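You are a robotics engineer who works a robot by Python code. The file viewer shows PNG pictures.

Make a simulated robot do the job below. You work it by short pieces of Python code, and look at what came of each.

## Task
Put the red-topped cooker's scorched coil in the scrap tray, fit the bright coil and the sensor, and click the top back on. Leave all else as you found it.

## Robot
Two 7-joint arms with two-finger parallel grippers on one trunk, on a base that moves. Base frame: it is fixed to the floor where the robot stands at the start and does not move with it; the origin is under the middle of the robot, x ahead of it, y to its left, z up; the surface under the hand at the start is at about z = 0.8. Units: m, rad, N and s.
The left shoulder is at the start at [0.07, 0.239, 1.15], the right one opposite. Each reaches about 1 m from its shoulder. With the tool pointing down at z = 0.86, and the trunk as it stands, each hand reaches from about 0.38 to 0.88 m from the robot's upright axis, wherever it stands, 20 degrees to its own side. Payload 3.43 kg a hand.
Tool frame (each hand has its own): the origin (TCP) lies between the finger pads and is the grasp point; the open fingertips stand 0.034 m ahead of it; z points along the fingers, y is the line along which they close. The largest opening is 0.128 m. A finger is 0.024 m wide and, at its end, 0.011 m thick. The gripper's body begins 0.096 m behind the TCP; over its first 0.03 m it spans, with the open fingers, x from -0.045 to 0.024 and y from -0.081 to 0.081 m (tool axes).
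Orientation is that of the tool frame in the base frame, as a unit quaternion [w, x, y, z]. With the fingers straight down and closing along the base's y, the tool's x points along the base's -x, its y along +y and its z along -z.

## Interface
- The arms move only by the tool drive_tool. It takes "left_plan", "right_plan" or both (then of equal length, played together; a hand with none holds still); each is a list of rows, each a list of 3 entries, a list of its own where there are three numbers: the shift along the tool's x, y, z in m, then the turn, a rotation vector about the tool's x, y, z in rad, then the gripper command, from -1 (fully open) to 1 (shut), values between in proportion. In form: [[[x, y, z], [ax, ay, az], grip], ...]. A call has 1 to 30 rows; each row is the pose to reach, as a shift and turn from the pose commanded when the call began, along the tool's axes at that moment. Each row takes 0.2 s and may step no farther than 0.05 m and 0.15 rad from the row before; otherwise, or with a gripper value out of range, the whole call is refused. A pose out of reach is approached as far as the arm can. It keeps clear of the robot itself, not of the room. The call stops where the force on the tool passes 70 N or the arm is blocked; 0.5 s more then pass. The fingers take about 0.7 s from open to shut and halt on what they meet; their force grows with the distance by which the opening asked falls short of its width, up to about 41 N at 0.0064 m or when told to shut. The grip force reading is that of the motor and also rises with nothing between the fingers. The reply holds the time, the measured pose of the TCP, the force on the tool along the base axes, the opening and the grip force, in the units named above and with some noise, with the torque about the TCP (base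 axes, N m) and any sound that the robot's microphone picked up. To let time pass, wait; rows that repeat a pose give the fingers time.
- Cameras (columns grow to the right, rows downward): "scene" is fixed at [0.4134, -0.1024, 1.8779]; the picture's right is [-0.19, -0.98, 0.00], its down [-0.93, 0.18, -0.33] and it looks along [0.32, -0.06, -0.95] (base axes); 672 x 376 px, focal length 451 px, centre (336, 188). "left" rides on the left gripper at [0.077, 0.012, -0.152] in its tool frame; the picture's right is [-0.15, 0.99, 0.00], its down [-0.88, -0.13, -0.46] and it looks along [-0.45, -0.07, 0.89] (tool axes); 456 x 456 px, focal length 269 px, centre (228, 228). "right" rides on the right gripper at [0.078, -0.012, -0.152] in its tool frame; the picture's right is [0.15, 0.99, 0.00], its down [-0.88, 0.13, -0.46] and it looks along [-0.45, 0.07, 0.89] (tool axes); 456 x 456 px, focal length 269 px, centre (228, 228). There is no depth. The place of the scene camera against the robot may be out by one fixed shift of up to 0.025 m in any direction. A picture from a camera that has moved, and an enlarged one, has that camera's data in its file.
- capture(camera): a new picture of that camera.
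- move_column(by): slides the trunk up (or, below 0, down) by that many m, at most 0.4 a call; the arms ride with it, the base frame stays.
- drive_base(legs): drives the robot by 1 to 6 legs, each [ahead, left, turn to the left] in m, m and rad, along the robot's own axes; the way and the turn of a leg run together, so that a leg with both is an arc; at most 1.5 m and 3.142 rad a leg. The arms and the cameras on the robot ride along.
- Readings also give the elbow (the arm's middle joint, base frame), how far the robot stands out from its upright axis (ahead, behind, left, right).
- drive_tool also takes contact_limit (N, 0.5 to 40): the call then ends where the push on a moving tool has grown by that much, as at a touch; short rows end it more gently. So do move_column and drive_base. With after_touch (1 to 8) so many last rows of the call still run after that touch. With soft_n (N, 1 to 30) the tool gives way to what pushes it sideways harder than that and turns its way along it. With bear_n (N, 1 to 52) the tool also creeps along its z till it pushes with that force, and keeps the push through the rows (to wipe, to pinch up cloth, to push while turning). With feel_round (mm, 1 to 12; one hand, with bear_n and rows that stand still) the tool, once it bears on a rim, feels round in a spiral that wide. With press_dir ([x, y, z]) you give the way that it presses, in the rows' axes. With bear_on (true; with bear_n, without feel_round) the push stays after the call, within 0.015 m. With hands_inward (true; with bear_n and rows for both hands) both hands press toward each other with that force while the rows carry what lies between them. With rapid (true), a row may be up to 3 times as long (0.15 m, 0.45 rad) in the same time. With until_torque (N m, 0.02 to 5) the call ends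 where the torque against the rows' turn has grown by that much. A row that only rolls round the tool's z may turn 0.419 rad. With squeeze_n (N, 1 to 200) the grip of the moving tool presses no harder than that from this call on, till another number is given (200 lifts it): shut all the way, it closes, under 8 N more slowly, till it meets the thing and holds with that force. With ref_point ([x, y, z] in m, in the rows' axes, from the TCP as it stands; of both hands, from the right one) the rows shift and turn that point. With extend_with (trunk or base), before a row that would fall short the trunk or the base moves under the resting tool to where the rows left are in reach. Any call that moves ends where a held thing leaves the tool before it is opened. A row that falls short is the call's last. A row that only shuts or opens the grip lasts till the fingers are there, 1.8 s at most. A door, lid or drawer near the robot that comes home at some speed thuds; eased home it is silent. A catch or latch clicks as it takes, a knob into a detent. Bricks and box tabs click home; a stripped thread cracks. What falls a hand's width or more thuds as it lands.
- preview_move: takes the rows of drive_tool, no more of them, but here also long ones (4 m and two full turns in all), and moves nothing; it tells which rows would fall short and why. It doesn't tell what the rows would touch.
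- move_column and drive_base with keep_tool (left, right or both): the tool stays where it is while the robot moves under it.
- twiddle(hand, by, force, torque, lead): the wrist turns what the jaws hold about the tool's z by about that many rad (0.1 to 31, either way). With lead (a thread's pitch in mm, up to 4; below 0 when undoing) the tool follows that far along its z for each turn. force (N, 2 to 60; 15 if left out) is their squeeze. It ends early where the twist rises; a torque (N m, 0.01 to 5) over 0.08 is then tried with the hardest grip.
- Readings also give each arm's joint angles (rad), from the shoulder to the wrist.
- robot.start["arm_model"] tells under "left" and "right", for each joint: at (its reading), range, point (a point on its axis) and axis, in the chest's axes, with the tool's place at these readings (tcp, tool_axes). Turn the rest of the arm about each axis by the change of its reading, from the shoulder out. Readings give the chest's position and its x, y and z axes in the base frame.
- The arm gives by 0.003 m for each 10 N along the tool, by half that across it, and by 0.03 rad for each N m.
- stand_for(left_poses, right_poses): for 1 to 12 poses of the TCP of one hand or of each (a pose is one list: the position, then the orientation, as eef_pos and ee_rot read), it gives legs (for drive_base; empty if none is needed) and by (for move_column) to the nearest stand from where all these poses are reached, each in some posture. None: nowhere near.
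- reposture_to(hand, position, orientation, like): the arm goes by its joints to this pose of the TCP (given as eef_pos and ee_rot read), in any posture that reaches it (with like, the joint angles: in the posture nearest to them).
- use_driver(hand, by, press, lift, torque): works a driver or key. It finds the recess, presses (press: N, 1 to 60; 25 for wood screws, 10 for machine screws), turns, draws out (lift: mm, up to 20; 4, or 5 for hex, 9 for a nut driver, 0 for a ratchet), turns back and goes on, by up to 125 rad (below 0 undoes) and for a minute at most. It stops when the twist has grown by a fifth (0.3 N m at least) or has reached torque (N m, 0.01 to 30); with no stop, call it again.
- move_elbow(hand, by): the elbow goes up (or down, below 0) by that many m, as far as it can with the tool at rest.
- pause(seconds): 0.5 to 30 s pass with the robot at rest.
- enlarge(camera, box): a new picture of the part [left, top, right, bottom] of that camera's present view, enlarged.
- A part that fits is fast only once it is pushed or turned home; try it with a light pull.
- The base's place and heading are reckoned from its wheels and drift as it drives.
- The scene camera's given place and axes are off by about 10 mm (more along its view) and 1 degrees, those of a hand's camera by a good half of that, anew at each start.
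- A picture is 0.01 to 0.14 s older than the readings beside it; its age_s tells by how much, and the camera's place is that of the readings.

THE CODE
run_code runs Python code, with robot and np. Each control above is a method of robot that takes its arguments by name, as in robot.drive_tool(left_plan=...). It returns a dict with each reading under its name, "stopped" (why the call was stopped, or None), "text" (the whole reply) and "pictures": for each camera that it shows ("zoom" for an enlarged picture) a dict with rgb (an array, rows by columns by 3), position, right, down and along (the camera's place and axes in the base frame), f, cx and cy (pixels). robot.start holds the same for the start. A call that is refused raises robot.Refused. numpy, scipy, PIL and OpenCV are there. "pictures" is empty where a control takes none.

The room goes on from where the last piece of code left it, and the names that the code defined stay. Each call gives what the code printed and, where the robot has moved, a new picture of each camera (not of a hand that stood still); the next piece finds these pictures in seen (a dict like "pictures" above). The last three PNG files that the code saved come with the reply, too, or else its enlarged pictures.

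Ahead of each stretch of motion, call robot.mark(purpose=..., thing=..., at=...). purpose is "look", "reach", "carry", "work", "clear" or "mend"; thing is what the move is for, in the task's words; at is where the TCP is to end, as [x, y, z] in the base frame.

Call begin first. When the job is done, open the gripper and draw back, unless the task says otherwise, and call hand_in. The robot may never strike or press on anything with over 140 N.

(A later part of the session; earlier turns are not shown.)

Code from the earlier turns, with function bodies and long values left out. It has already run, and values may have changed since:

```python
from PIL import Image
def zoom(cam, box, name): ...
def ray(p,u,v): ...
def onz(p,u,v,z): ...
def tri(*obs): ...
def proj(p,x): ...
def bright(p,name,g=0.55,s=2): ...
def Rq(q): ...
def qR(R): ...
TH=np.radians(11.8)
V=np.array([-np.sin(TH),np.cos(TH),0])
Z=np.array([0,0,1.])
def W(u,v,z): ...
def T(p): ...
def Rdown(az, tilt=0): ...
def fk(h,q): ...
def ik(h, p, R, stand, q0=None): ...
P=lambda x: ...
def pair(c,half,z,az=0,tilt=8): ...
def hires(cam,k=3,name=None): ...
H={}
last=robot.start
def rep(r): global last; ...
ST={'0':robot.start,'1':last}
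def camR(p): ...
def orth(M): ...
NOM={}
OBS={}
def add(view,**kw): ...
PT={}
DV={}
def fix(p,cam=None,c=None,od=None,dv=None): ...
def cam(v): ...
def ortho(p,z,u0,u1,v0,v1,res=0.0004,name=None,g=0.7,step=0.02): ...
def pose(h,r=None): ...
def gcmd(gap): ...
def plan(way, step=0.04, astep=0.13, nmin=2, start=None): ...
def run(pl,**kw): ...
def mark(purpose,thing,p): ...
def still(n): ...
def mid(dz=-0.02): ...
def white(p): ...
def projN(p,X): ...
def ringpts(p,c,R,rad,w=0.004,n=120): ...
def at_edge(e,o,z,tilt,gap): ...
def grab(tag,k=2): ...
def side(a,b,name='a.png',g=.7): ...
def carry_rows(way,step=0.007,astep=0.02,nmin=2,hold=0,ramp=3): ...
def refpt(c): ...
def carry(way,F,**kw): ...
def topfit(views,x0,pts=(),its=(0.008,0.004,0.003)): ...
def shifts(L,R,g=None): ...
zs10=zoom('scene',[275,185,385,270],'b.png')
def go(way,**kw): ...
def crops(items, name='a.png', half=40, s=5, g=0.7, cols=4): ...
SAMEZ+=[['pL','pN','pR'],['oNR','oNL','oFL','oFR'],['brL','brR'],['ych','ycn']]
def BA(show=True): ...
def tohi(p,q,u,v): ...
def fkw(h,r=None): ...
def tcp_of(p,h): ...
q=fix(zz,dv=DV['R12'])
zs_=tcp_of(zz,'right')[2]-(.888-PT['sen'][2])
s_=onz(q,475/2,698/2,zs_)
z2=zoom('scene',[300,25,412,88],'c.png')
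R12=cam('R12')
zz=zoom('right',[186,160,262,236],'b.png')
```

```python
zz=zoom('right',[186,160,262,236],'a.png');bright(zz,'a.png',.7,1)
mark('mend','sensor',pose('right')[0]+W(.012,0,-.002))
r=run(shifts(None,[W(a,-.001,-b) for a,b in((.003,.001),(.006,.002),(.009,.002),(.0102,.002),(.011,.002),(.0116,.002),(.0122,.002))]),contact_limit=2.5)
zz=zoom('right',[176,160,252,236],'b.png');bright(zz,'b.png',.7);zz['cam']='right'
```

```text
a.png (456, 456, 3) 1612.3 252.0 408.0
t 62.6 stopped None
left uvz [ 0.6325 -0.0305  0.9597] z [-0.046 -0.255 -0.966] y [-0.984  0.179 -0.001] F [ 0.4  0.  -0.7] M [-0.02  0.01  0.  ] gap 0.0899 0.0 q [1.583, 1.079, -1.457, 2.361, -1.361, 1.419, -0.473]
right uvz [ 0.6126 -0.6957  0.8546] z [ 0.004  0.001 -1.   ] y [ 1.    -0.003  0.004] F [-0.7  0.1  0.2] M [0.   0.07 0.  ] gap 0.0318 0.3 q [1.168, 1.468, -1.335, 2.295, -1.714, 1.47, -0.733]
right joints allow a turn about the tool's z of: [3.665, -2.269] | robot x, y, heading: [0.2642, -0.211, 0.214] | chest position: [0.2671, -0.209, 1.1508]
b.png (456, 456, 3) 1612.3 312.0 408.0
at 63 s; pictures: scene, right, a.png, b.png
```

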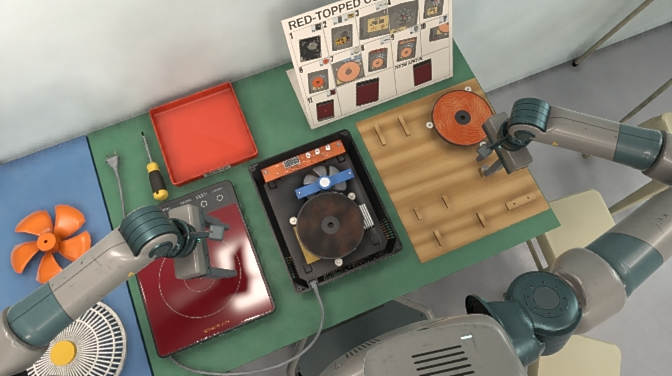

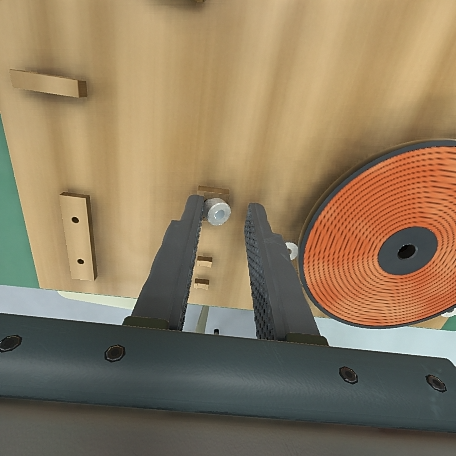

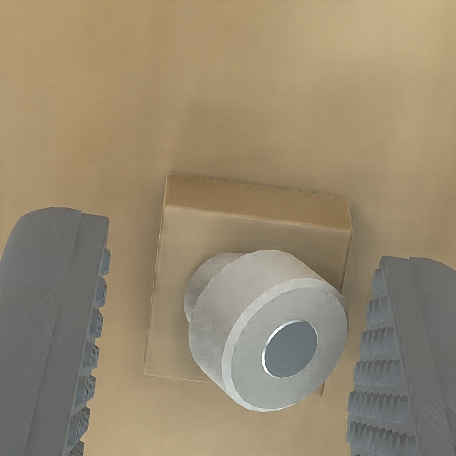

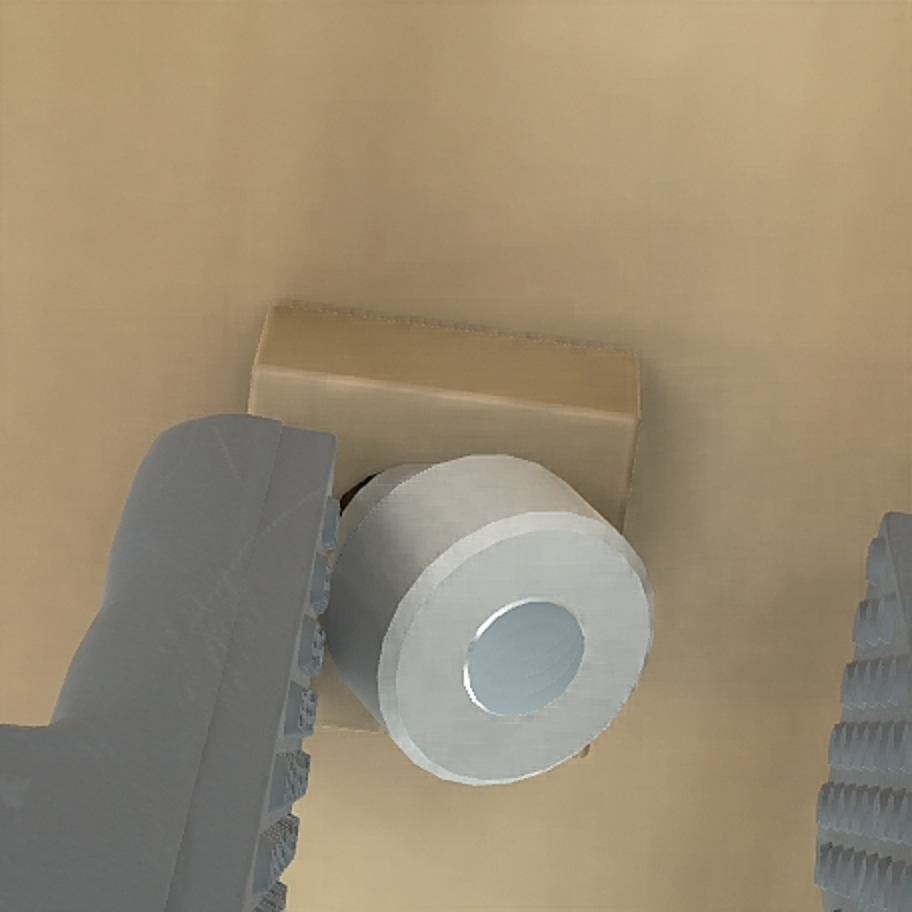

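```python
r=run(shifts(None,[W(-a,0,-b) for a,b in((.001,.0005),(.0025,.0008),(.005,.0005),(.008,-.002),(.010,-.006))]))
zz=zoom('right',[186,160,262,236],'b.png');bright(zz,'b.png',.7);zz['cam']='right'
```

```text
t 64.3 stopped None
left uvz [ 0.6326 -0.0305  0.9596] z [-0.046 -0.255 -0.966] y [-0.984  0.179 -0.001] F [0.2 0.3 0.2] M [-0.02 -0.01  0.  ] gap 0.0899 0.0 q [1.583, 1.079, -1.457, 2.361, -1.361, 1.419, -0.473]
right uvz [ 0.6043 -0.6947  0.8602] z [ 0.007  0.001 -1.   ] y [ 1.    -0.003  0.007] F [ 0.5 -0.5 -0.1] M [ 0.01 -0.01  0.  ] gap 0.0318 0.1 q [1.169, 1.491, -1.326, 2.325, -1.705, 1.473, -0.724]
right joints allow a turn about the tool's z of: [3.665, -2.269] | robot x, y, heading: [0.2643, -0.211, 0.214] | chest position: [0.2672, -0.209, 1.1508]
b.png (456, 456, 3) 1612.3 252.0 408.0
at 64 s; pictures: scene, right, b.png
```

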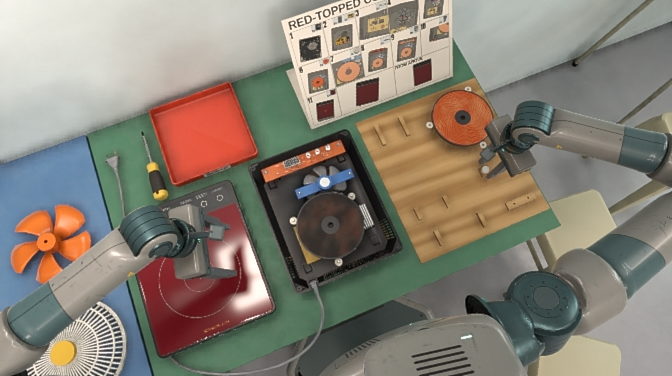

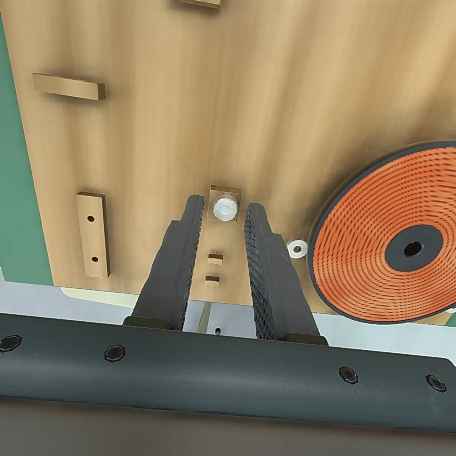

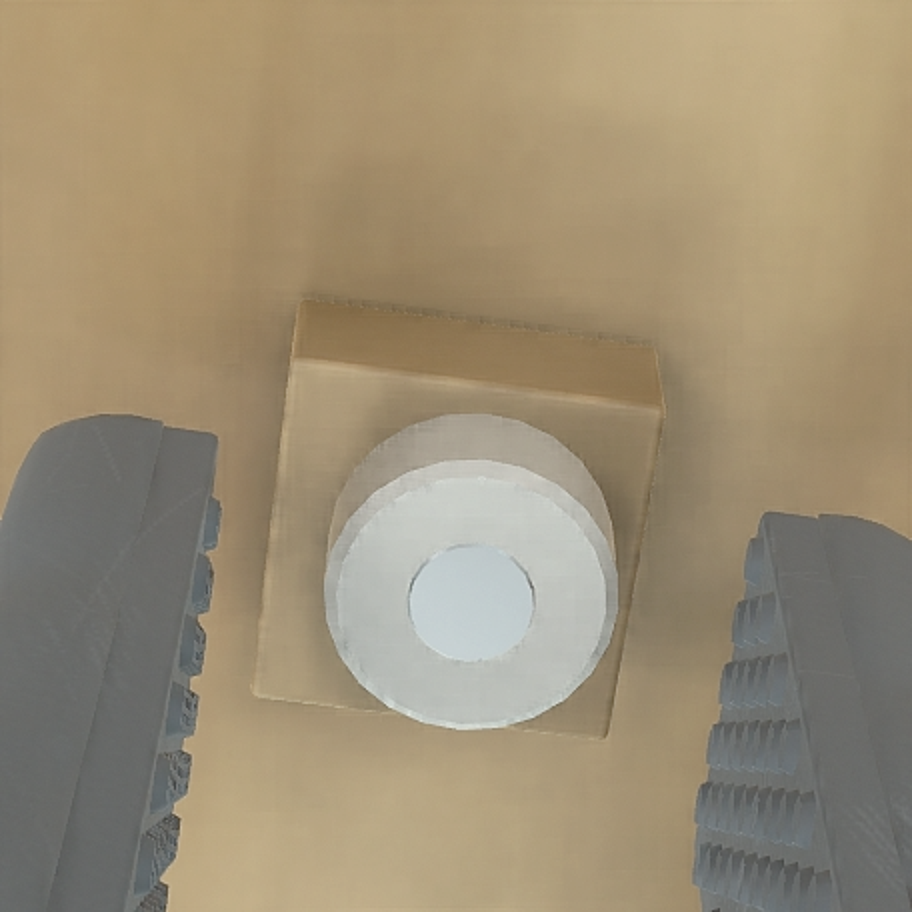

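```python
ST['13']=last;zsen=zz
q=fix(zz);print('sensor in holder',T(onz(q,472.5/2,603/2,.8255)),T(tcp_of(zz,'right')))
zt=zoom('scene',[130,72,280,196],'c.png');zt['cam']='scene';zt=fix(zt,dv=DV['S1'])
L1=cam('L1')
a=ortho(L1,.835,.83,1.11,-.20,.08,res=.0004);b=ortho(zt,.835,.83,1.11,-.20,.08,res=.0004)
Image.fromarray(np.hstack([a,b])).save('a.png')
R11=cam('R11');L11=cam('L11')
a=ortho(R11,.8516,.51,.72,-.375,-.165,res=.0003,step=.01);b=ortho(L11,.8516,.51,.72,-.375,-.165,res=.0003,step=.01)
Image.fromarray(np.hstack([a,b])).save('b.png')
```

```text
sensor in holder [ 0.6045 -0.6921  0.8255] [ 0.6042 -0.6946  0.8604]
c.png (376, 672, 3) 1368.2 733.2 351.7
at 64 s; pictures: c.png, a.png, b.png
```

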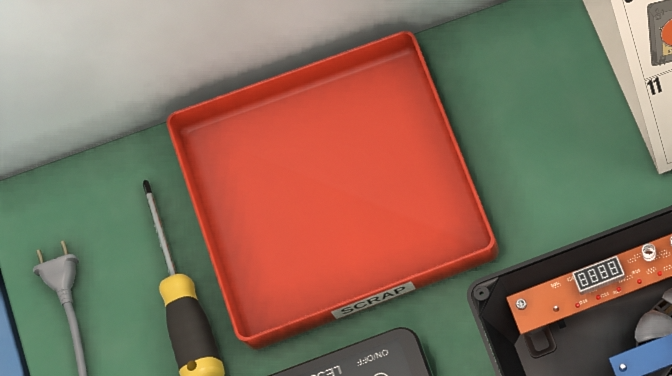

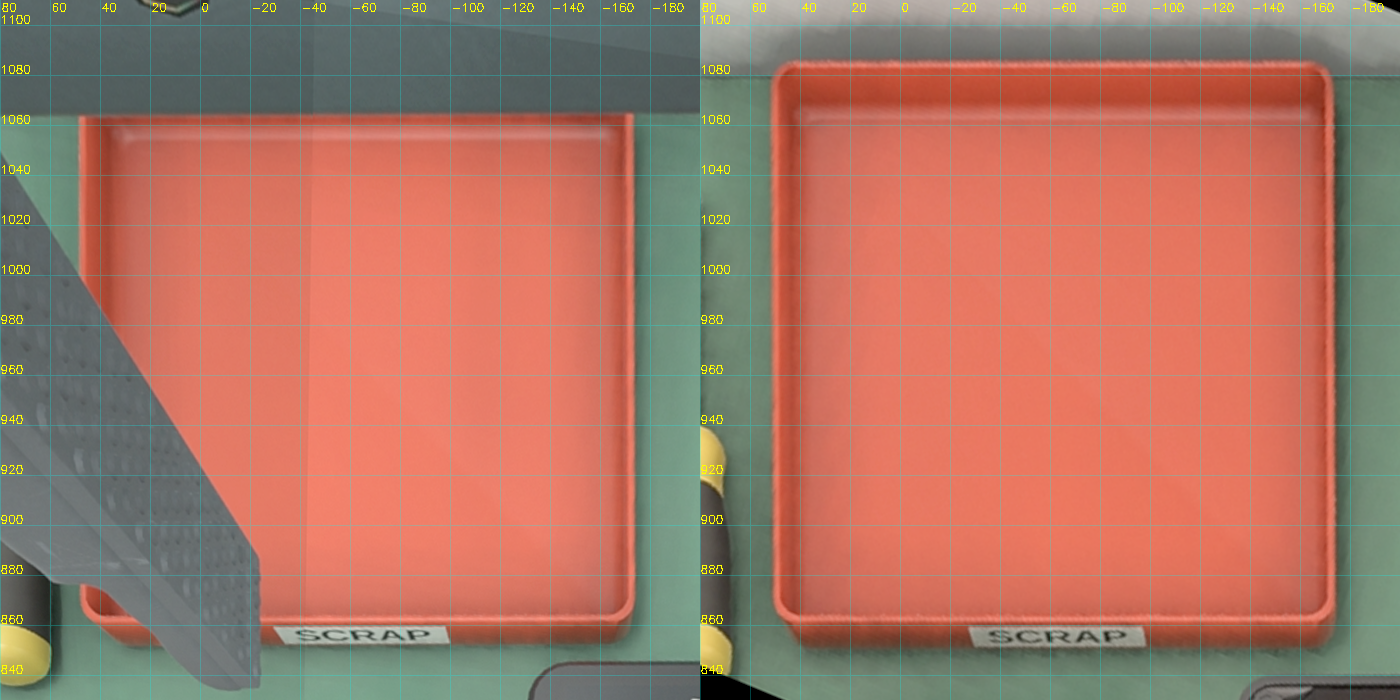

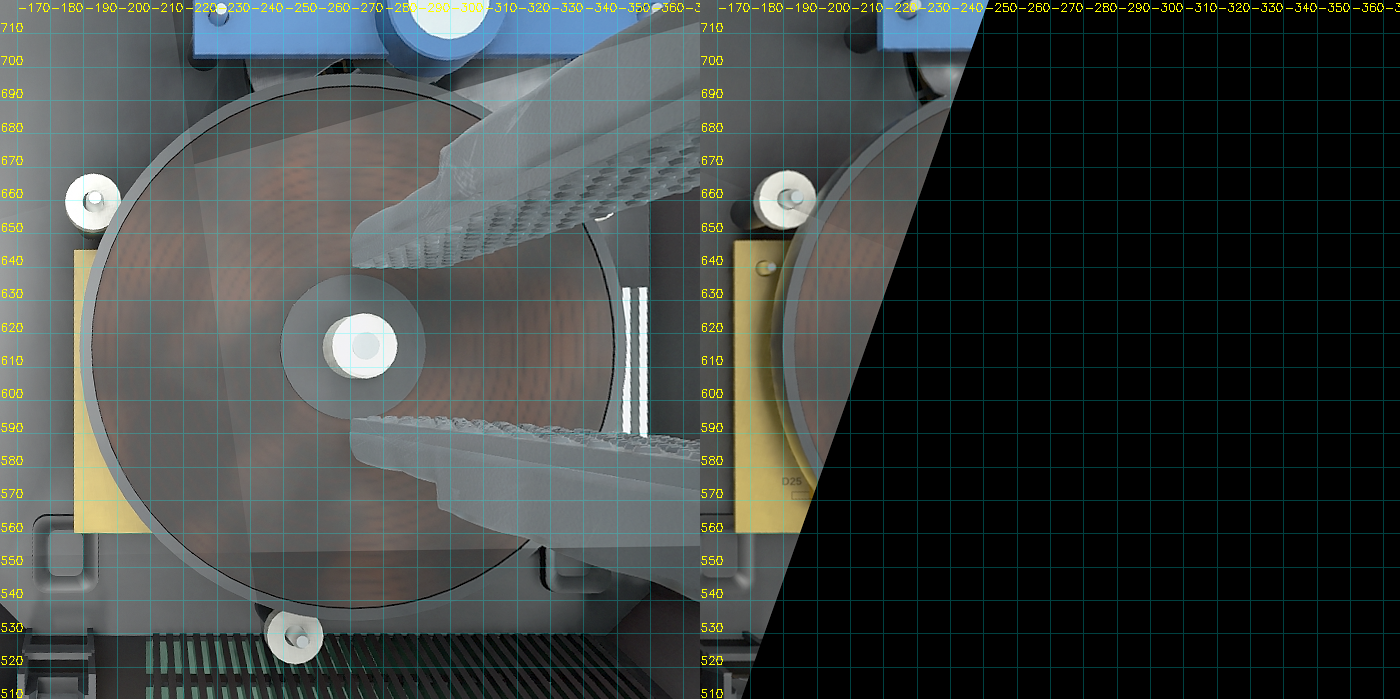

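```python
RC=.0815
def chalf(gap,tilt): 
    t=np.radians(tilt);return np.sqrt(RC**2-(gap/2)**2)+.012*np.cos(t)+.034*np.sin(t)
stand=(*T(np.r_[last['robot x, y, heading'][:2],0])[:2],np.degrees(last['robot x, y, heading'][2]-TH),1.15);print(stand)
q0=[1.5,.5,-1.3,1.9,-1.4,1.5,-.5]
for k,(c_,z,az,gap,t) in dict(trayW=((.968,-.062),.84,0,.128,16),trayWup=((.968,-.062),.92,0,.128,16),trayW10=((.968,-.062),.84,-10,.128,16),trayM=((.968,-.062),.84,0,.09,14),newW=((.751,-.699),.86,20,.128,16),newM=((.751,-.699),.86,0,.09,14),cookW=((.616,-.27),.875,0,.128,16),cookM=((.616,-.27),.875,-20,.09,14)).items():
    l,r_=pair(c_,chalf(gap,t)-.008,z,az,t);a=ik('left',*l,stand,q0);b=ik('right',*r_,stand,q0)
    print(k,'L',a[0].round(2),round(a[1],3),round(a[2],2),'R',b[0].round(2),round(b[1],3),round(b[2],2),robot.stand_for(left_poses=[P(l)],right_poses=[P(r_)])['text'].replace('\n',' '))
R5=cam('R5');R6=cam('R6');Zs=fix(zs10,dv=DV['S1'])
X,e=tri((R5,615,853),(R6,605,949),(R11,694,851),(Zs,974/2,166/2));print('heat sink',T(X),e)
X,e=tri((R5,779,778),(R6,791,852),(Zs,816/2,47/2));print('fan blade',T(X),e)
X,e=tri((R11,1061,785),(R5,958,797));print('fan blade',T(X),e)
ortho(R5,.835,.56,.78,-.42,-.25,res=.0003,step=.01,name='a.png');ortho(Zs,.835,.56,.78,-.42,-.25,res=.0003,step=.01,name='b.png');
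```

```text
(np.float64(0.21556598391109558), np.float64(-0.26058932553050074), np.float64(0.4612968157996161), 1.15)
trayW L [ 1.46  0.59 -1.6   1.07 -1.36  1.33 -1.13] 0.0 0.68 R [ 1.44 -0.15 -1.56  0.61 -1.46  1.29 -0.84] 0.0 0.25 legs: [[0.15, 0.075, 0.0]] by: 0.0
trayWup L [ 1.6   0.6  -1.66  1.1  -1.26  1.39 -1.1 ] 0.0 0.61 R [ 1.57 -0.13 -1.59  0.67 -1.36  1.36 -0.79] 0.0 0.28 legs: [[0.15, 0.0, 0.0]] by: 0.0
trayW10 L [ 1.47  0.52 -1.63  0.93 -1.3   1.38 -1.38] 0.0 0.63 R [ 1.44 -0.08 -1.57  0.8  -1.53  1.25 -0.53] 0.0 0.32 legs: [[0.15, 0.0, 0.0]] by: 0.0
trayM L [ 1.47  0.6  -1.61  1.07 -1.37  1.34 -1.14] 0.0 0.67 R [ 1.45 -0.12 -1.58  0.66 -1.47  1.31 -0.82] 0.0 0.28 legs: [[0.15, 0.0, 0.0]] by: 0.0
newW L [ 1.4  -0.4  -1.57  1.15 -1.83  1.23  0.34] 0.019 0.0 R [ 1.47  1.23 -1.62  1.52 -1.32  1.45 -1.65] 0.0 0.55 legs: [[0.075, -0.075, 0.0]] by: 0.0
newM L [ 1.43 -0.4  -1.57  1.03 -1.68  1.26 -0.15] 0.013 0.0 R [ 1.37  1.34 -1.5   1.64 -1.39  1.39 -1.3 ] 0.0 0.62 legs: [[0.075, -0.075, 0.0]] by: 0.0
cookW L [ 1.49  0.59 -1.65  2.38 -1.77  1.26  0.23] 0.0 0.13 R [ 1.47  0.67 -1.64  2.41 -1.76  1.27  0.2 ] 0.0 0.1 legs: [] by: 0.0
cookM L [ 1.52  0.59 -1.66  2.25 -1.61  1.27 -0.28] 0.0 0.27 R [ 1.52  0.64 -1.7   2.51 -1.85  1.32  0.69] 0.007 0.0 legs: [] by: 0.1
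heat sink [ 0.6357 -0.3677  0.84  ] [0.0006, 0.0004, 0.0003, 0.0002]
fan blade [ 0.6931 -0.3453  0.8108] [0.0003, 0.0012, 0.0012]
fan blade [ 0.7547 -0.3316  0.8335] [0.0054, 0.0054]
at 64 s; pictures: scene, a.png, b.png
```

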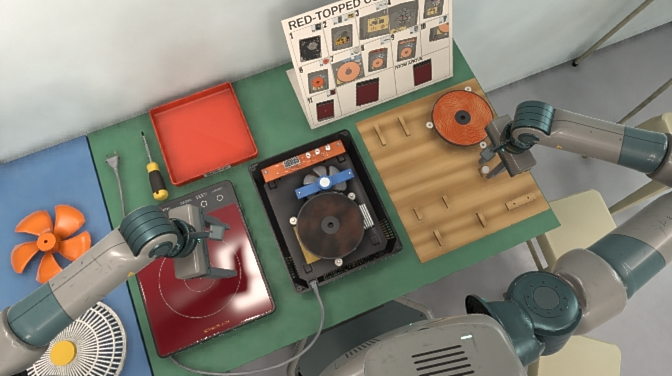

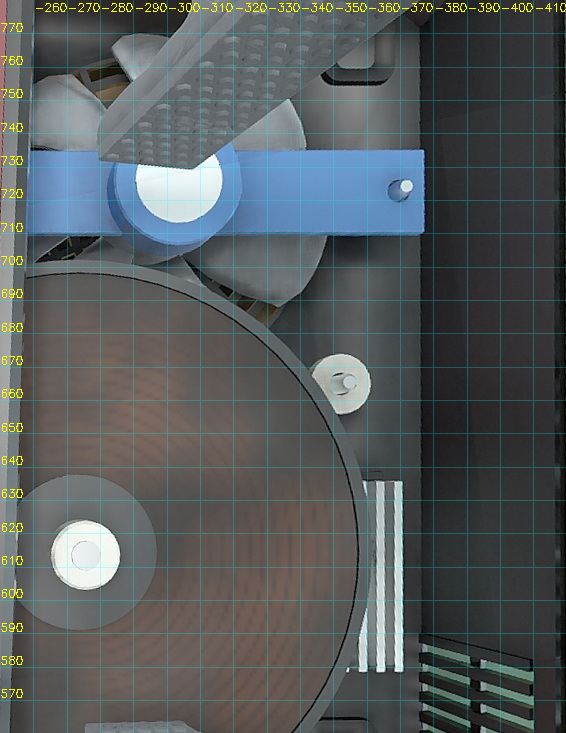

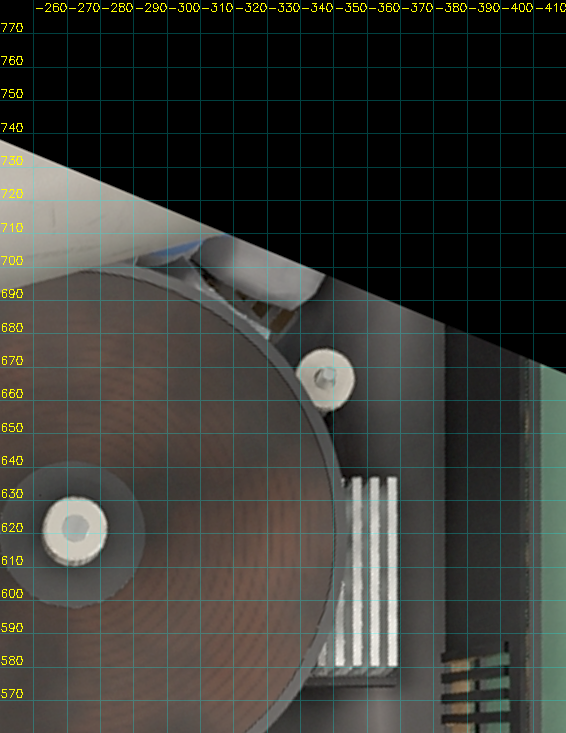

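```python
CC=(.6158,-.2702);TI=18;HF=chalf(.128,TI);print(HF)
a=pair(CC,HF+.012,.898,0,TI)
pl_=pose('left')[0];pr_=pose('right')[0]
mark('reach','scorched coil',pair(CC,HF,.867,0,TI)[1][0])
r=go({'left':[(pl_+W(0,-.005,0),None,gcmd(.095)),(W(.628,-.07,.958),None,gcmd(.11)),(W(.618,-.16,.93),a[0][1],-1),(*a[0],-1)],
      'right':[(pr_+Z*.03,None,gcmd(.04)),(W(.607,-.60,.93),None,gcmd(.08)),(W(.614,-.40,.93),a[1][1],-1),(*a[1],-1)]},step=.035,check=True,squeeze_n=200)
L14,R14=grab('14',3);side(L14,R14,'g.png',.6)
```

```text
0.07237963650226094
16 every row is in reach
t 68.9 stopped None
left uvz [ 0.6145 -0.1814  0.8967] z [-0.003 -0.307 -0.952] y [-1.     0.005  0.001] F [-0.3 -0.4  0.3] M [ 0.01 -0.02  0.07] gap 0.1277 0.0 q [1.461, 0.684, -1.545, 2.426, -1.71, 1.299, 0.164]
right uvz [ 0.6158 -0.354   0.8991] z [ 0.006  0.307 -0.952] y [ 1.    -0.006  0.004] F [ 0.9 -1.2  0.1] M [ 0.02 -0.01 -0.01] gap 0.1255 0.0 q [1.248, 0.721, -1.276, 2.449, -1.712, 1.494, 0.113]
left joints allow a turn about the tool's z of: [3.142, -2.793] | right joints allow a turn about the tool's z of: [2.967, -3.142] | robot x, y, heading: [0.2642, -0.211, 0.214] | chest position: [0.2681, -0.2078, 1.1502]
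at 69 s; pictures: scene, right, left
```

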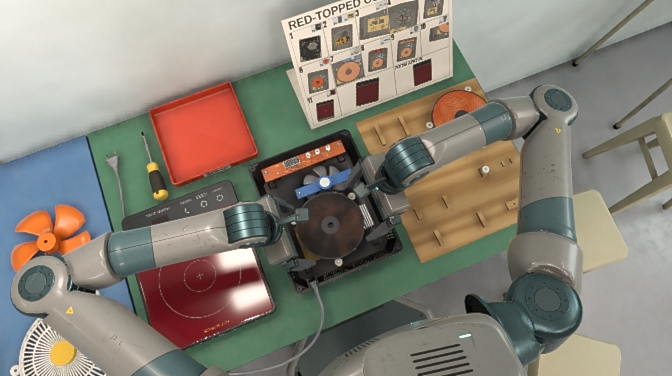

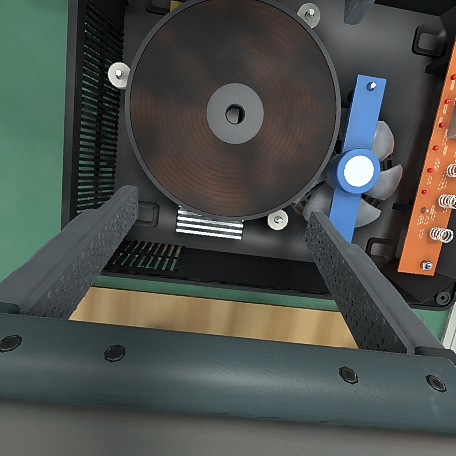

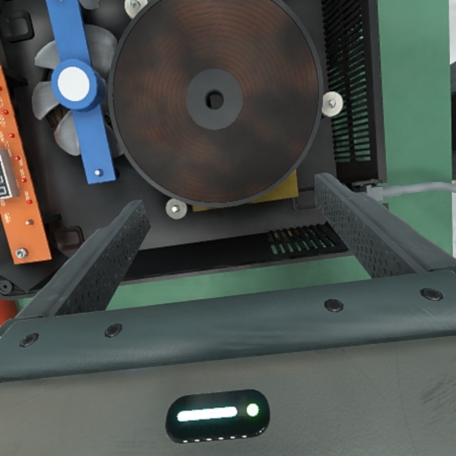

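```python
it=[(cam(v),proj(cam(v),PT[k]),v+' '+k) for v in('L14','R14') for k in('ohub','pL','pN','pR')]
crops(it,'h.png');side(L14,R14,'g.png',.6)
print(T(tcp_of(H['L14'],'left')),T(tcp_of(H['R14'],'right')))
```

```text
[ 0.6153 -0.182   0.897 ] [ 0.6172 -0.3545  0.9017]
at 69 s; pictures: h.png
```

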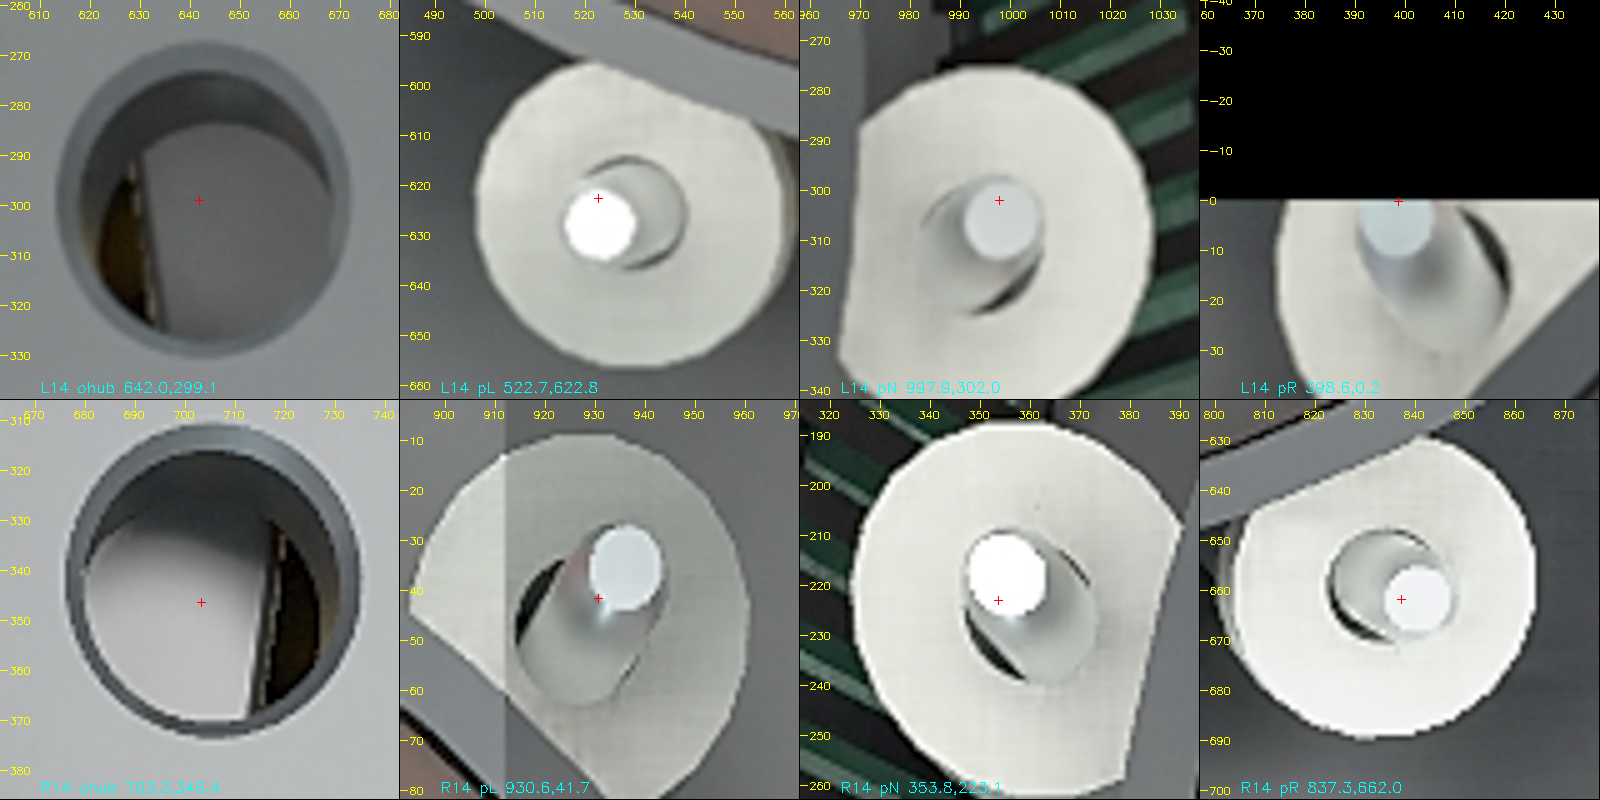

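```python
add('L14',hole=(642.7,299),pL=(523,627.8),pN=(998,306),pR=(398,3),eL=(528.7,625.6),eN=(994.3,310.7),eR=(408,15))
add('R14',hole=(705.5,342.3),pL=(936.2,35.7),pN=(355,217.7),pR=(840.3,662),eL=(927,47.5),eN=(360.5,225.5),eR=(834,659))
SAMEZ.append(['eL','eN','eR'])
BA(show=['cross','hub','e1','hold','sen','ohub','hole','pL','pN','pR','eL','eN','eR','oNR','bFL']);C0=PT['cross'].copy()
print(DV['L14']*1000,DV['R14']*1000)
CC=tuple(T(PT['hole'])[:2])
a=pair(CC,HF+.009,.874,0,TI);b=pair(CC,HF+.003,.867,0,TI)
r=go({'left':[(*a[0],-1),(*b[0],-1)],'right':[(*a[1],-1),(*b[1],-1)]},step=.008,contact_limit=4)
L15,R15=grab('15',2);side(L15,R15,'g.png',.6)
```

```text
left grip rms 0.33
right grip rms 0.87
cost 46.458182277013655 460 258
{'left': array([-0.0022,  0.0036, -0.0037, -0.0038,  0.004 ,  0.0039]), 'right': array([ 0.0017, -0.0061,  0.001 , -0.0097,  0.0069, -0.0003]), 'scene': array([-0.    , -0.0012, -0.0014, -0.0002,  0.    , -0.    ])} [ 0.0234  0.0291  0.0531 -0.1052  0.0115  0.034 ] {'0': array([ 0.0042,  0.001 , -0.0044])}
cross [ 0.6328 -0.2719  0.8693]
hub [ 0.7512 -0.6991  0.8364]
e1 [ 0.6655 -0.7161  0.8283]
hold [ 0.603  -0.6929  0.8157]
sen [ 0.6158 -0.2702  0.862 ]
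ohub [ 0.6158 -0.27    0.8517]
hole [ 0.6154 -0.2702  0.8542]
pL [ 0.6604 -0.1931  0.8537]
pN [ 0.5283 -0.2548  0.8538]
pR [ 0.6634 -0.3456  0.8536]
eL [ 0.6599 -0.1932  0.8489]
eN [ 0.5278 -0.2549  0.849 ]
eR [ 0.6627 -0.3457  0.849 ]
oNR [ 0.5058 -0.3953  0.8557]
bFL [ 0.8567 -0.4418  0.804 ]
[-0.0977 -0.6402  0.1306  0.8896 -0.2185  0.3985] [-0.4185 -0.0112  0.7204 -0.3482 -0.2945 -1.5981]
t 71.0 stopped None
left uvz [ 0.616  -0.1948  0.8682] z [-0.003 -0.307 -0.952] y [-1.     0.005  0.001] F [ 0.2 -0.1  1. ] M [-0.03  0.02  0.04] gap 0.1277 0.1 q [1.417, 0.648, -1.59, 2.402, -1.792, 1.279, 0.183]
right uvz [ 0.6156 -0.3468  0.8663] z [ 0.006  0.307 -0.952] y [ 1.    -0.006  0.004] F [0.4 0.2 0. ] M [ 0.02 -0.01  0.02] gap 0.1255 0.0 q [1.183, 0.705, -1.316, 2.431, -1.808, 1.477, 0.099]
left joints allow a turn about the tool's z of: [3.316, -2.967] | right joints allow a turn about the tool's z of: [2.967, -3.142] | robot x, y, heading: [0.2642, -0.211, 0.214] | chest position: [0.2681, -0.208, 1.15]
at 71 s; pictures: scene, right, left, g.png
```

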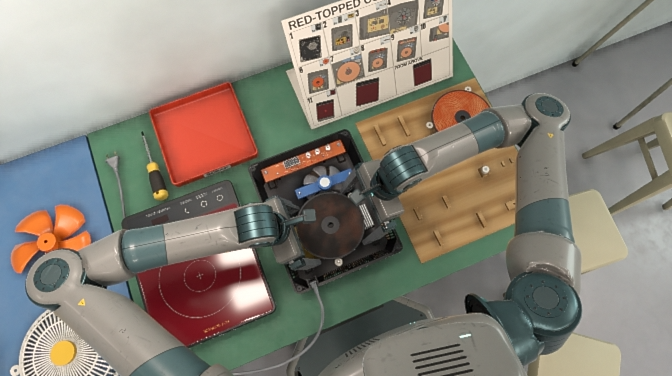

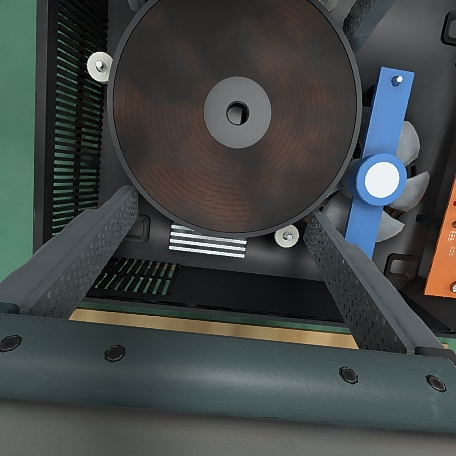

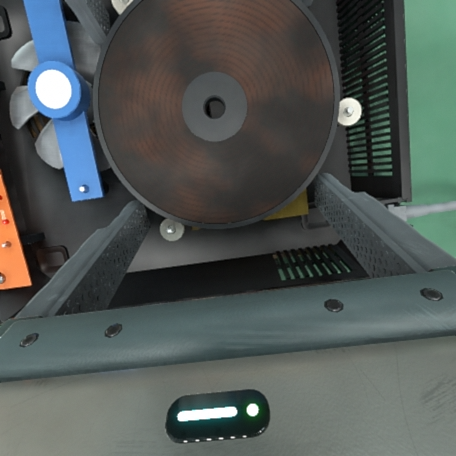

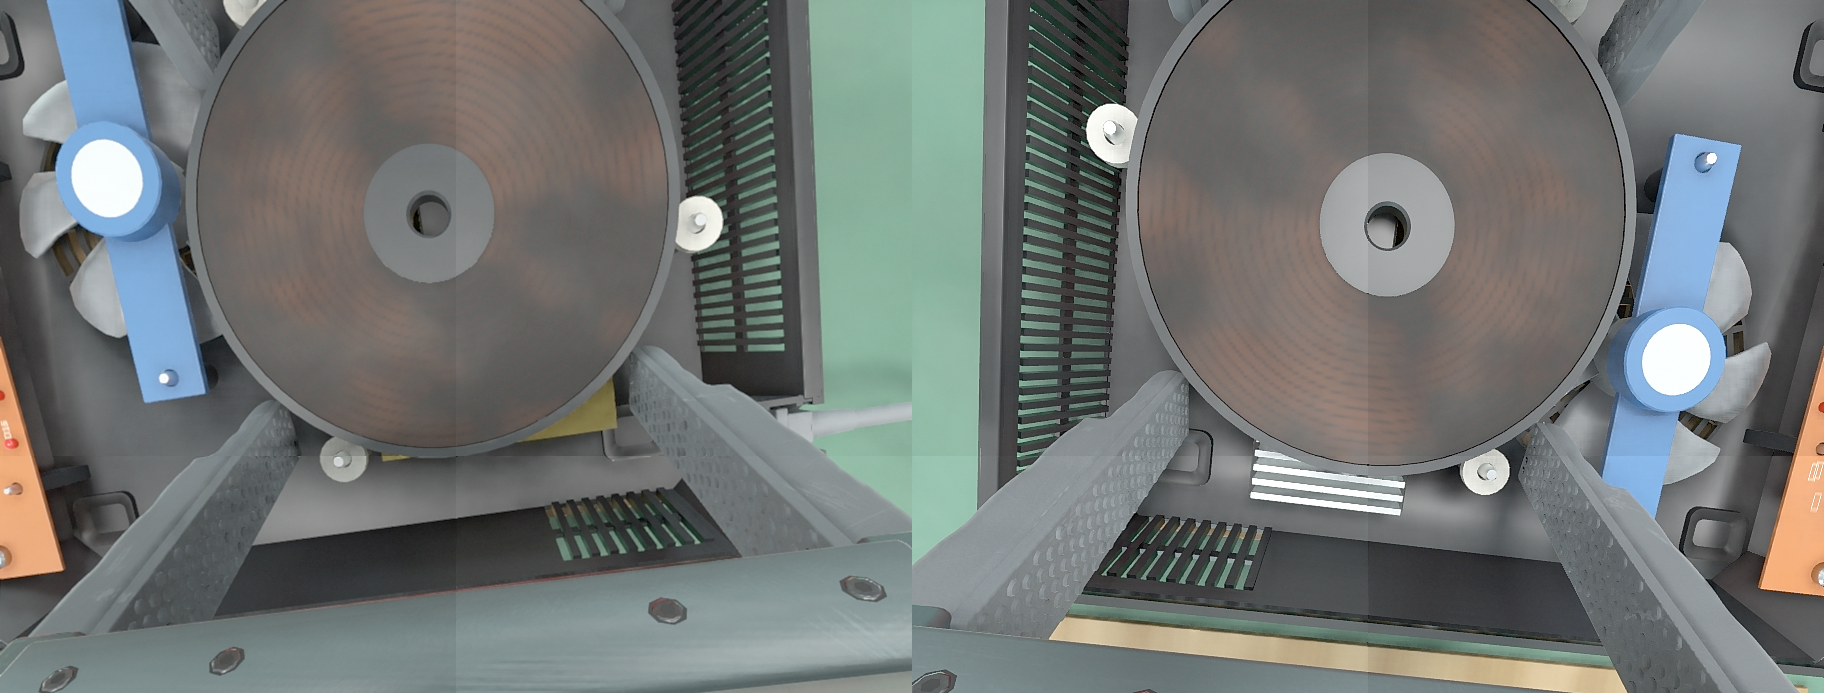

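```python
r=run(still(5),bear_n=24,hands_inward=True,ref_point=refpt(mid()))
L16,R16=grab('16',3)
mark('work','scorched coil',pose('right')[0]+Z*.02)
r=carry([(0,0,.02)],24,step=.003,hold=2)
L17,R17=grab('17',3);side(L17,R17,'g.png',.6)
```

```text
t 72.2 stopped None
left uvz [ 0.6164 -0.203   0.8681] z [-0.002 -0.283 -0.959] y [-1.    -0.003  0.003] F [-0.  22.4  1.1] M [ 0.52 -0.01  0.1 ] gap 0.1281 1.1 q [1.422, 0.604, -1.59, 2.388, -1.791, 1.309, 0.218]
right uvz [ 0.6165 -0.3381  0.8669] z [ 0.004  0.284 -0.959] y [ 1.    -0.002  0.004] F [ -0.9 -19.6  -1.9] M [-0.53  0.03  0.19] gap 0.1271 6.1 q [1.194, 0.663, -1.326, 2.421, -1.81, 1.51, 0.129]
left_mean force: [-2.61, 13.6, 0.96] | right_mean force: [1.18, -12.17, -0.9] | left joints allow a turn about the tool's z of: [3.316, -2.793] | right joints allow a turn about the tool's z of: [2.967, -3.142] | robot x, y, heading: [0.2642, -0.2109, 0.214] | chest position: [0.268, -0.2075, 1.1499]
t 74.8 stopped None
left uvz [ 0.6163 -0.2042  0.8862] z [-0.002 -0.283 -0.959] y [-1.     0.     0.002] F [ 2.7 24.4 -1.9] M [0.69 0.01 0.09] gap 0.1282 0.9 q [1.454, 0.602, -1.562, 2.396, -1.744, 1.323, 0.222]
right uvz [ 0.6159 -0.3369  0.8871] z [ 0.007  0.284 -0.959] y [ 1.    -0.001  0.007] F [ -2.7 -24.3   0.1] M [-0.58 -0.03  0.24] gap 0.1277 7.7 q [1.232, 0.654, -1.299, 2.428, -1.754, 1.531, 0.148]
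left_mean force: [-2.76, 24.64, -1.76] | right_mean force: [2.91, -24.06, -1.1] | left joints allow a turn about the tool's z of: [3.316, -2.793] | right joints allow a turn about the tool's z of: [2.967, -3.142] | robot x, y, heading: [0.2642, -0.211, 0.214] | chest position: [0.2684, -0.2078, 1.1499]
mid [ 0.6161 -0.2706  0.8866] sep [ 0.0003  0.1326 -0.0009] az -0.14 sumF [ 0.   0.1 -1.8] ('mean', array([ 0.27,  0.54, -2.86]))
at 75 s; pictures: scene, right, left
```

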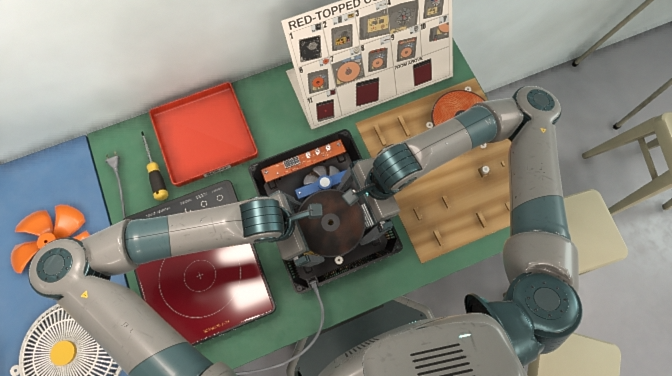

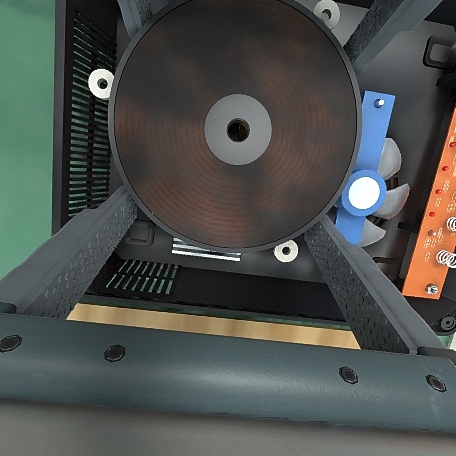

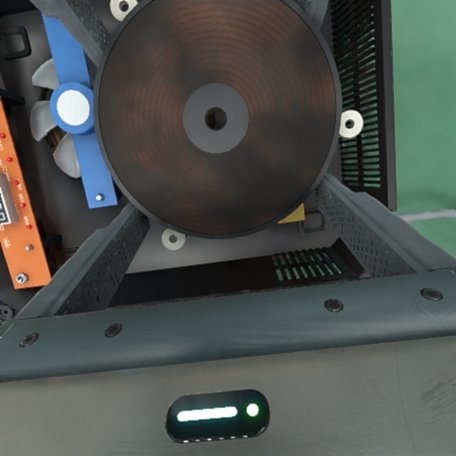

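```python
S1=cam('S1');bl=onz(S1,624,258,.8);br=onz(S1,905,153,.8);print('card bottom',T(bl),T(br),'back',T(onz(S1,572,143,.8)))
o_,d_=ray(S1,563,41);tl=o_+d_*((bl-o_)@V)/(d_@V);print('card top-left',T(tl))
o_,d_=ray(cam('L1'),513,890);print('back L1',T(onz(cam('L1'),513,890,.8)))
l,r_=pair((.974,-.062),.066,.84,0,17);qq=ik('right',*r_,stand,q0)[0]
A=np.array(last['chest axes']).T
print([T(np.array(last['chest position'])+A@p).round(3) for p in fk('right',qq)[2]])
D=W(.358,.208,0)
print(robot.preview_move(**shifts(*[[Z*.026,D*.5+Z*.026,D+Z*.02,D-Z*.047]]*2))['text'])
```

```text
card bottom [ 0.8875 -0.3288  0.8   ] [ 0.8865 -0.7481  0.8   ] back [ 1.0778 -0.3265  0.8   ]
card top-left [ 1.0345 -0.3288  1.0675]
back L1 [ 1.0787 -0.3288  0.8   ]
[array([ 0.286, -0.42 ,  1.15 ]), array([ 0.287, -0.497,  1.15 ]), array([ 0.413, -0.477,  1.134]), array([ 0.701, -0.398,  1.096]), array([ 0.802, -0.35 ,  1.083]), array([ 0.971, -0.197,  1.063]), array([ 0.971, -0.181,  1.01 ])]
every row is in reach
at 75 s; pictures: scene
```

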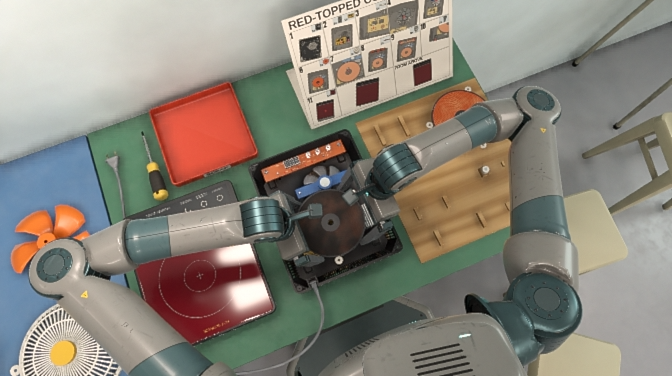

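```python
mark('carry','scorched coil',W(.974,-.128,.842))
r=carry([(.004,.002,.016),(.035,.02,.026),(.175,.102,.026)],26,step=.008)
def held(r,lo=15): return min(abs(np.dot(r[h+'_wrist_force'],(pose('left')[0]-pose('right')[0])/np.linalg.norm(pose('left')[0]-pose('right')[0]))) for h in('left','right'))>lo and r['stopped'] is None
if held(r):
    m=T(mid(0));r=carry([(.974-m[0],-.062-m[1],-.012)],26,step=.008)
    L18,R18=grab('18',2);side(L18,R18,'g1.png',.7)
```

```text
t 81.2 stopped None
left uvz [ 0.7916 -0.1029  0.9124] z [-0.003 -0.282 -0.959] y [-1.     0.002  0.002] F [ 0.6 26.5 -2.1] M [ 0.62 -0.03 -0.07] gap 0.1282 0.8 q [1.477, 0.759, -1.464, 1.902, -1.501, 1.374, -0.45]
right uvz [ 0.7912 -0.2339  0.9124] z [ 0.     0.279 -0.96 ] y [1.    0.003 0.001] F [ -1.6 -25.2  -1.2] M [-0.64  0.02  0.33] gap 0.1279 9.2 q [1.344, 0.358, -1.281, 1.78, -1.693, 1.536, -0.192]
left joints allow a turn about the tool's z of: [2.443, -3.491] | right joints allow a turn about the tool's z of: [3.316, -2.793] | robot x, y, heading: [0.2642, -0.211, 0.214] | chest position: [0.2699, -0.2076, 1.1502]
mid [ 0.7914 -0.1684  0.9124] sep [0.0004 0.131  0.    ] az -0.17 sumF [-0.9  1.3 -3.3] 
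t 87.5 stopped None
left uvz [0.9762 0.0036 0.8992] z [-0.    -0.281 -0.96 ] y [-1.    -0.006  0.002] F [ 4.7 25.5 -2.4] M [0.64 0.06 0.07] gap 0.1282 0.6 q [1.475, 0.592, -1.424, 1.082, -1.433, 1.48, -1.094]
right uvz [ 0.9763 -0.1287  0.9009] z [-0.002  0.283 -0.959] y [1.    0.009 0.001] F [ -4.8 -24.2  -0.1] M [-0.6   0.    0.64] gap 0.128 9.1 q [1.459, -0.141, -1.286, 0.637, -1.672, 1.457, -0.831]
left joints allow a turn about the tool's z of: [1.745, -4.189] | right joints allow a turn about the tool's z of: [3.84, -2.094] | robot x, y, heading: [0.2642, -0.211, 0.214] | chest position: [0.2699, -0.2055, 1.15]
mid [ 0.9762 -0.0626  0.9001] sep [-0.0002  0.1322 -0.0017] az 0.07 sumF [-0.   1.2 -2.5]
at 87 s; pictures: scene, right, left, g1.png
```

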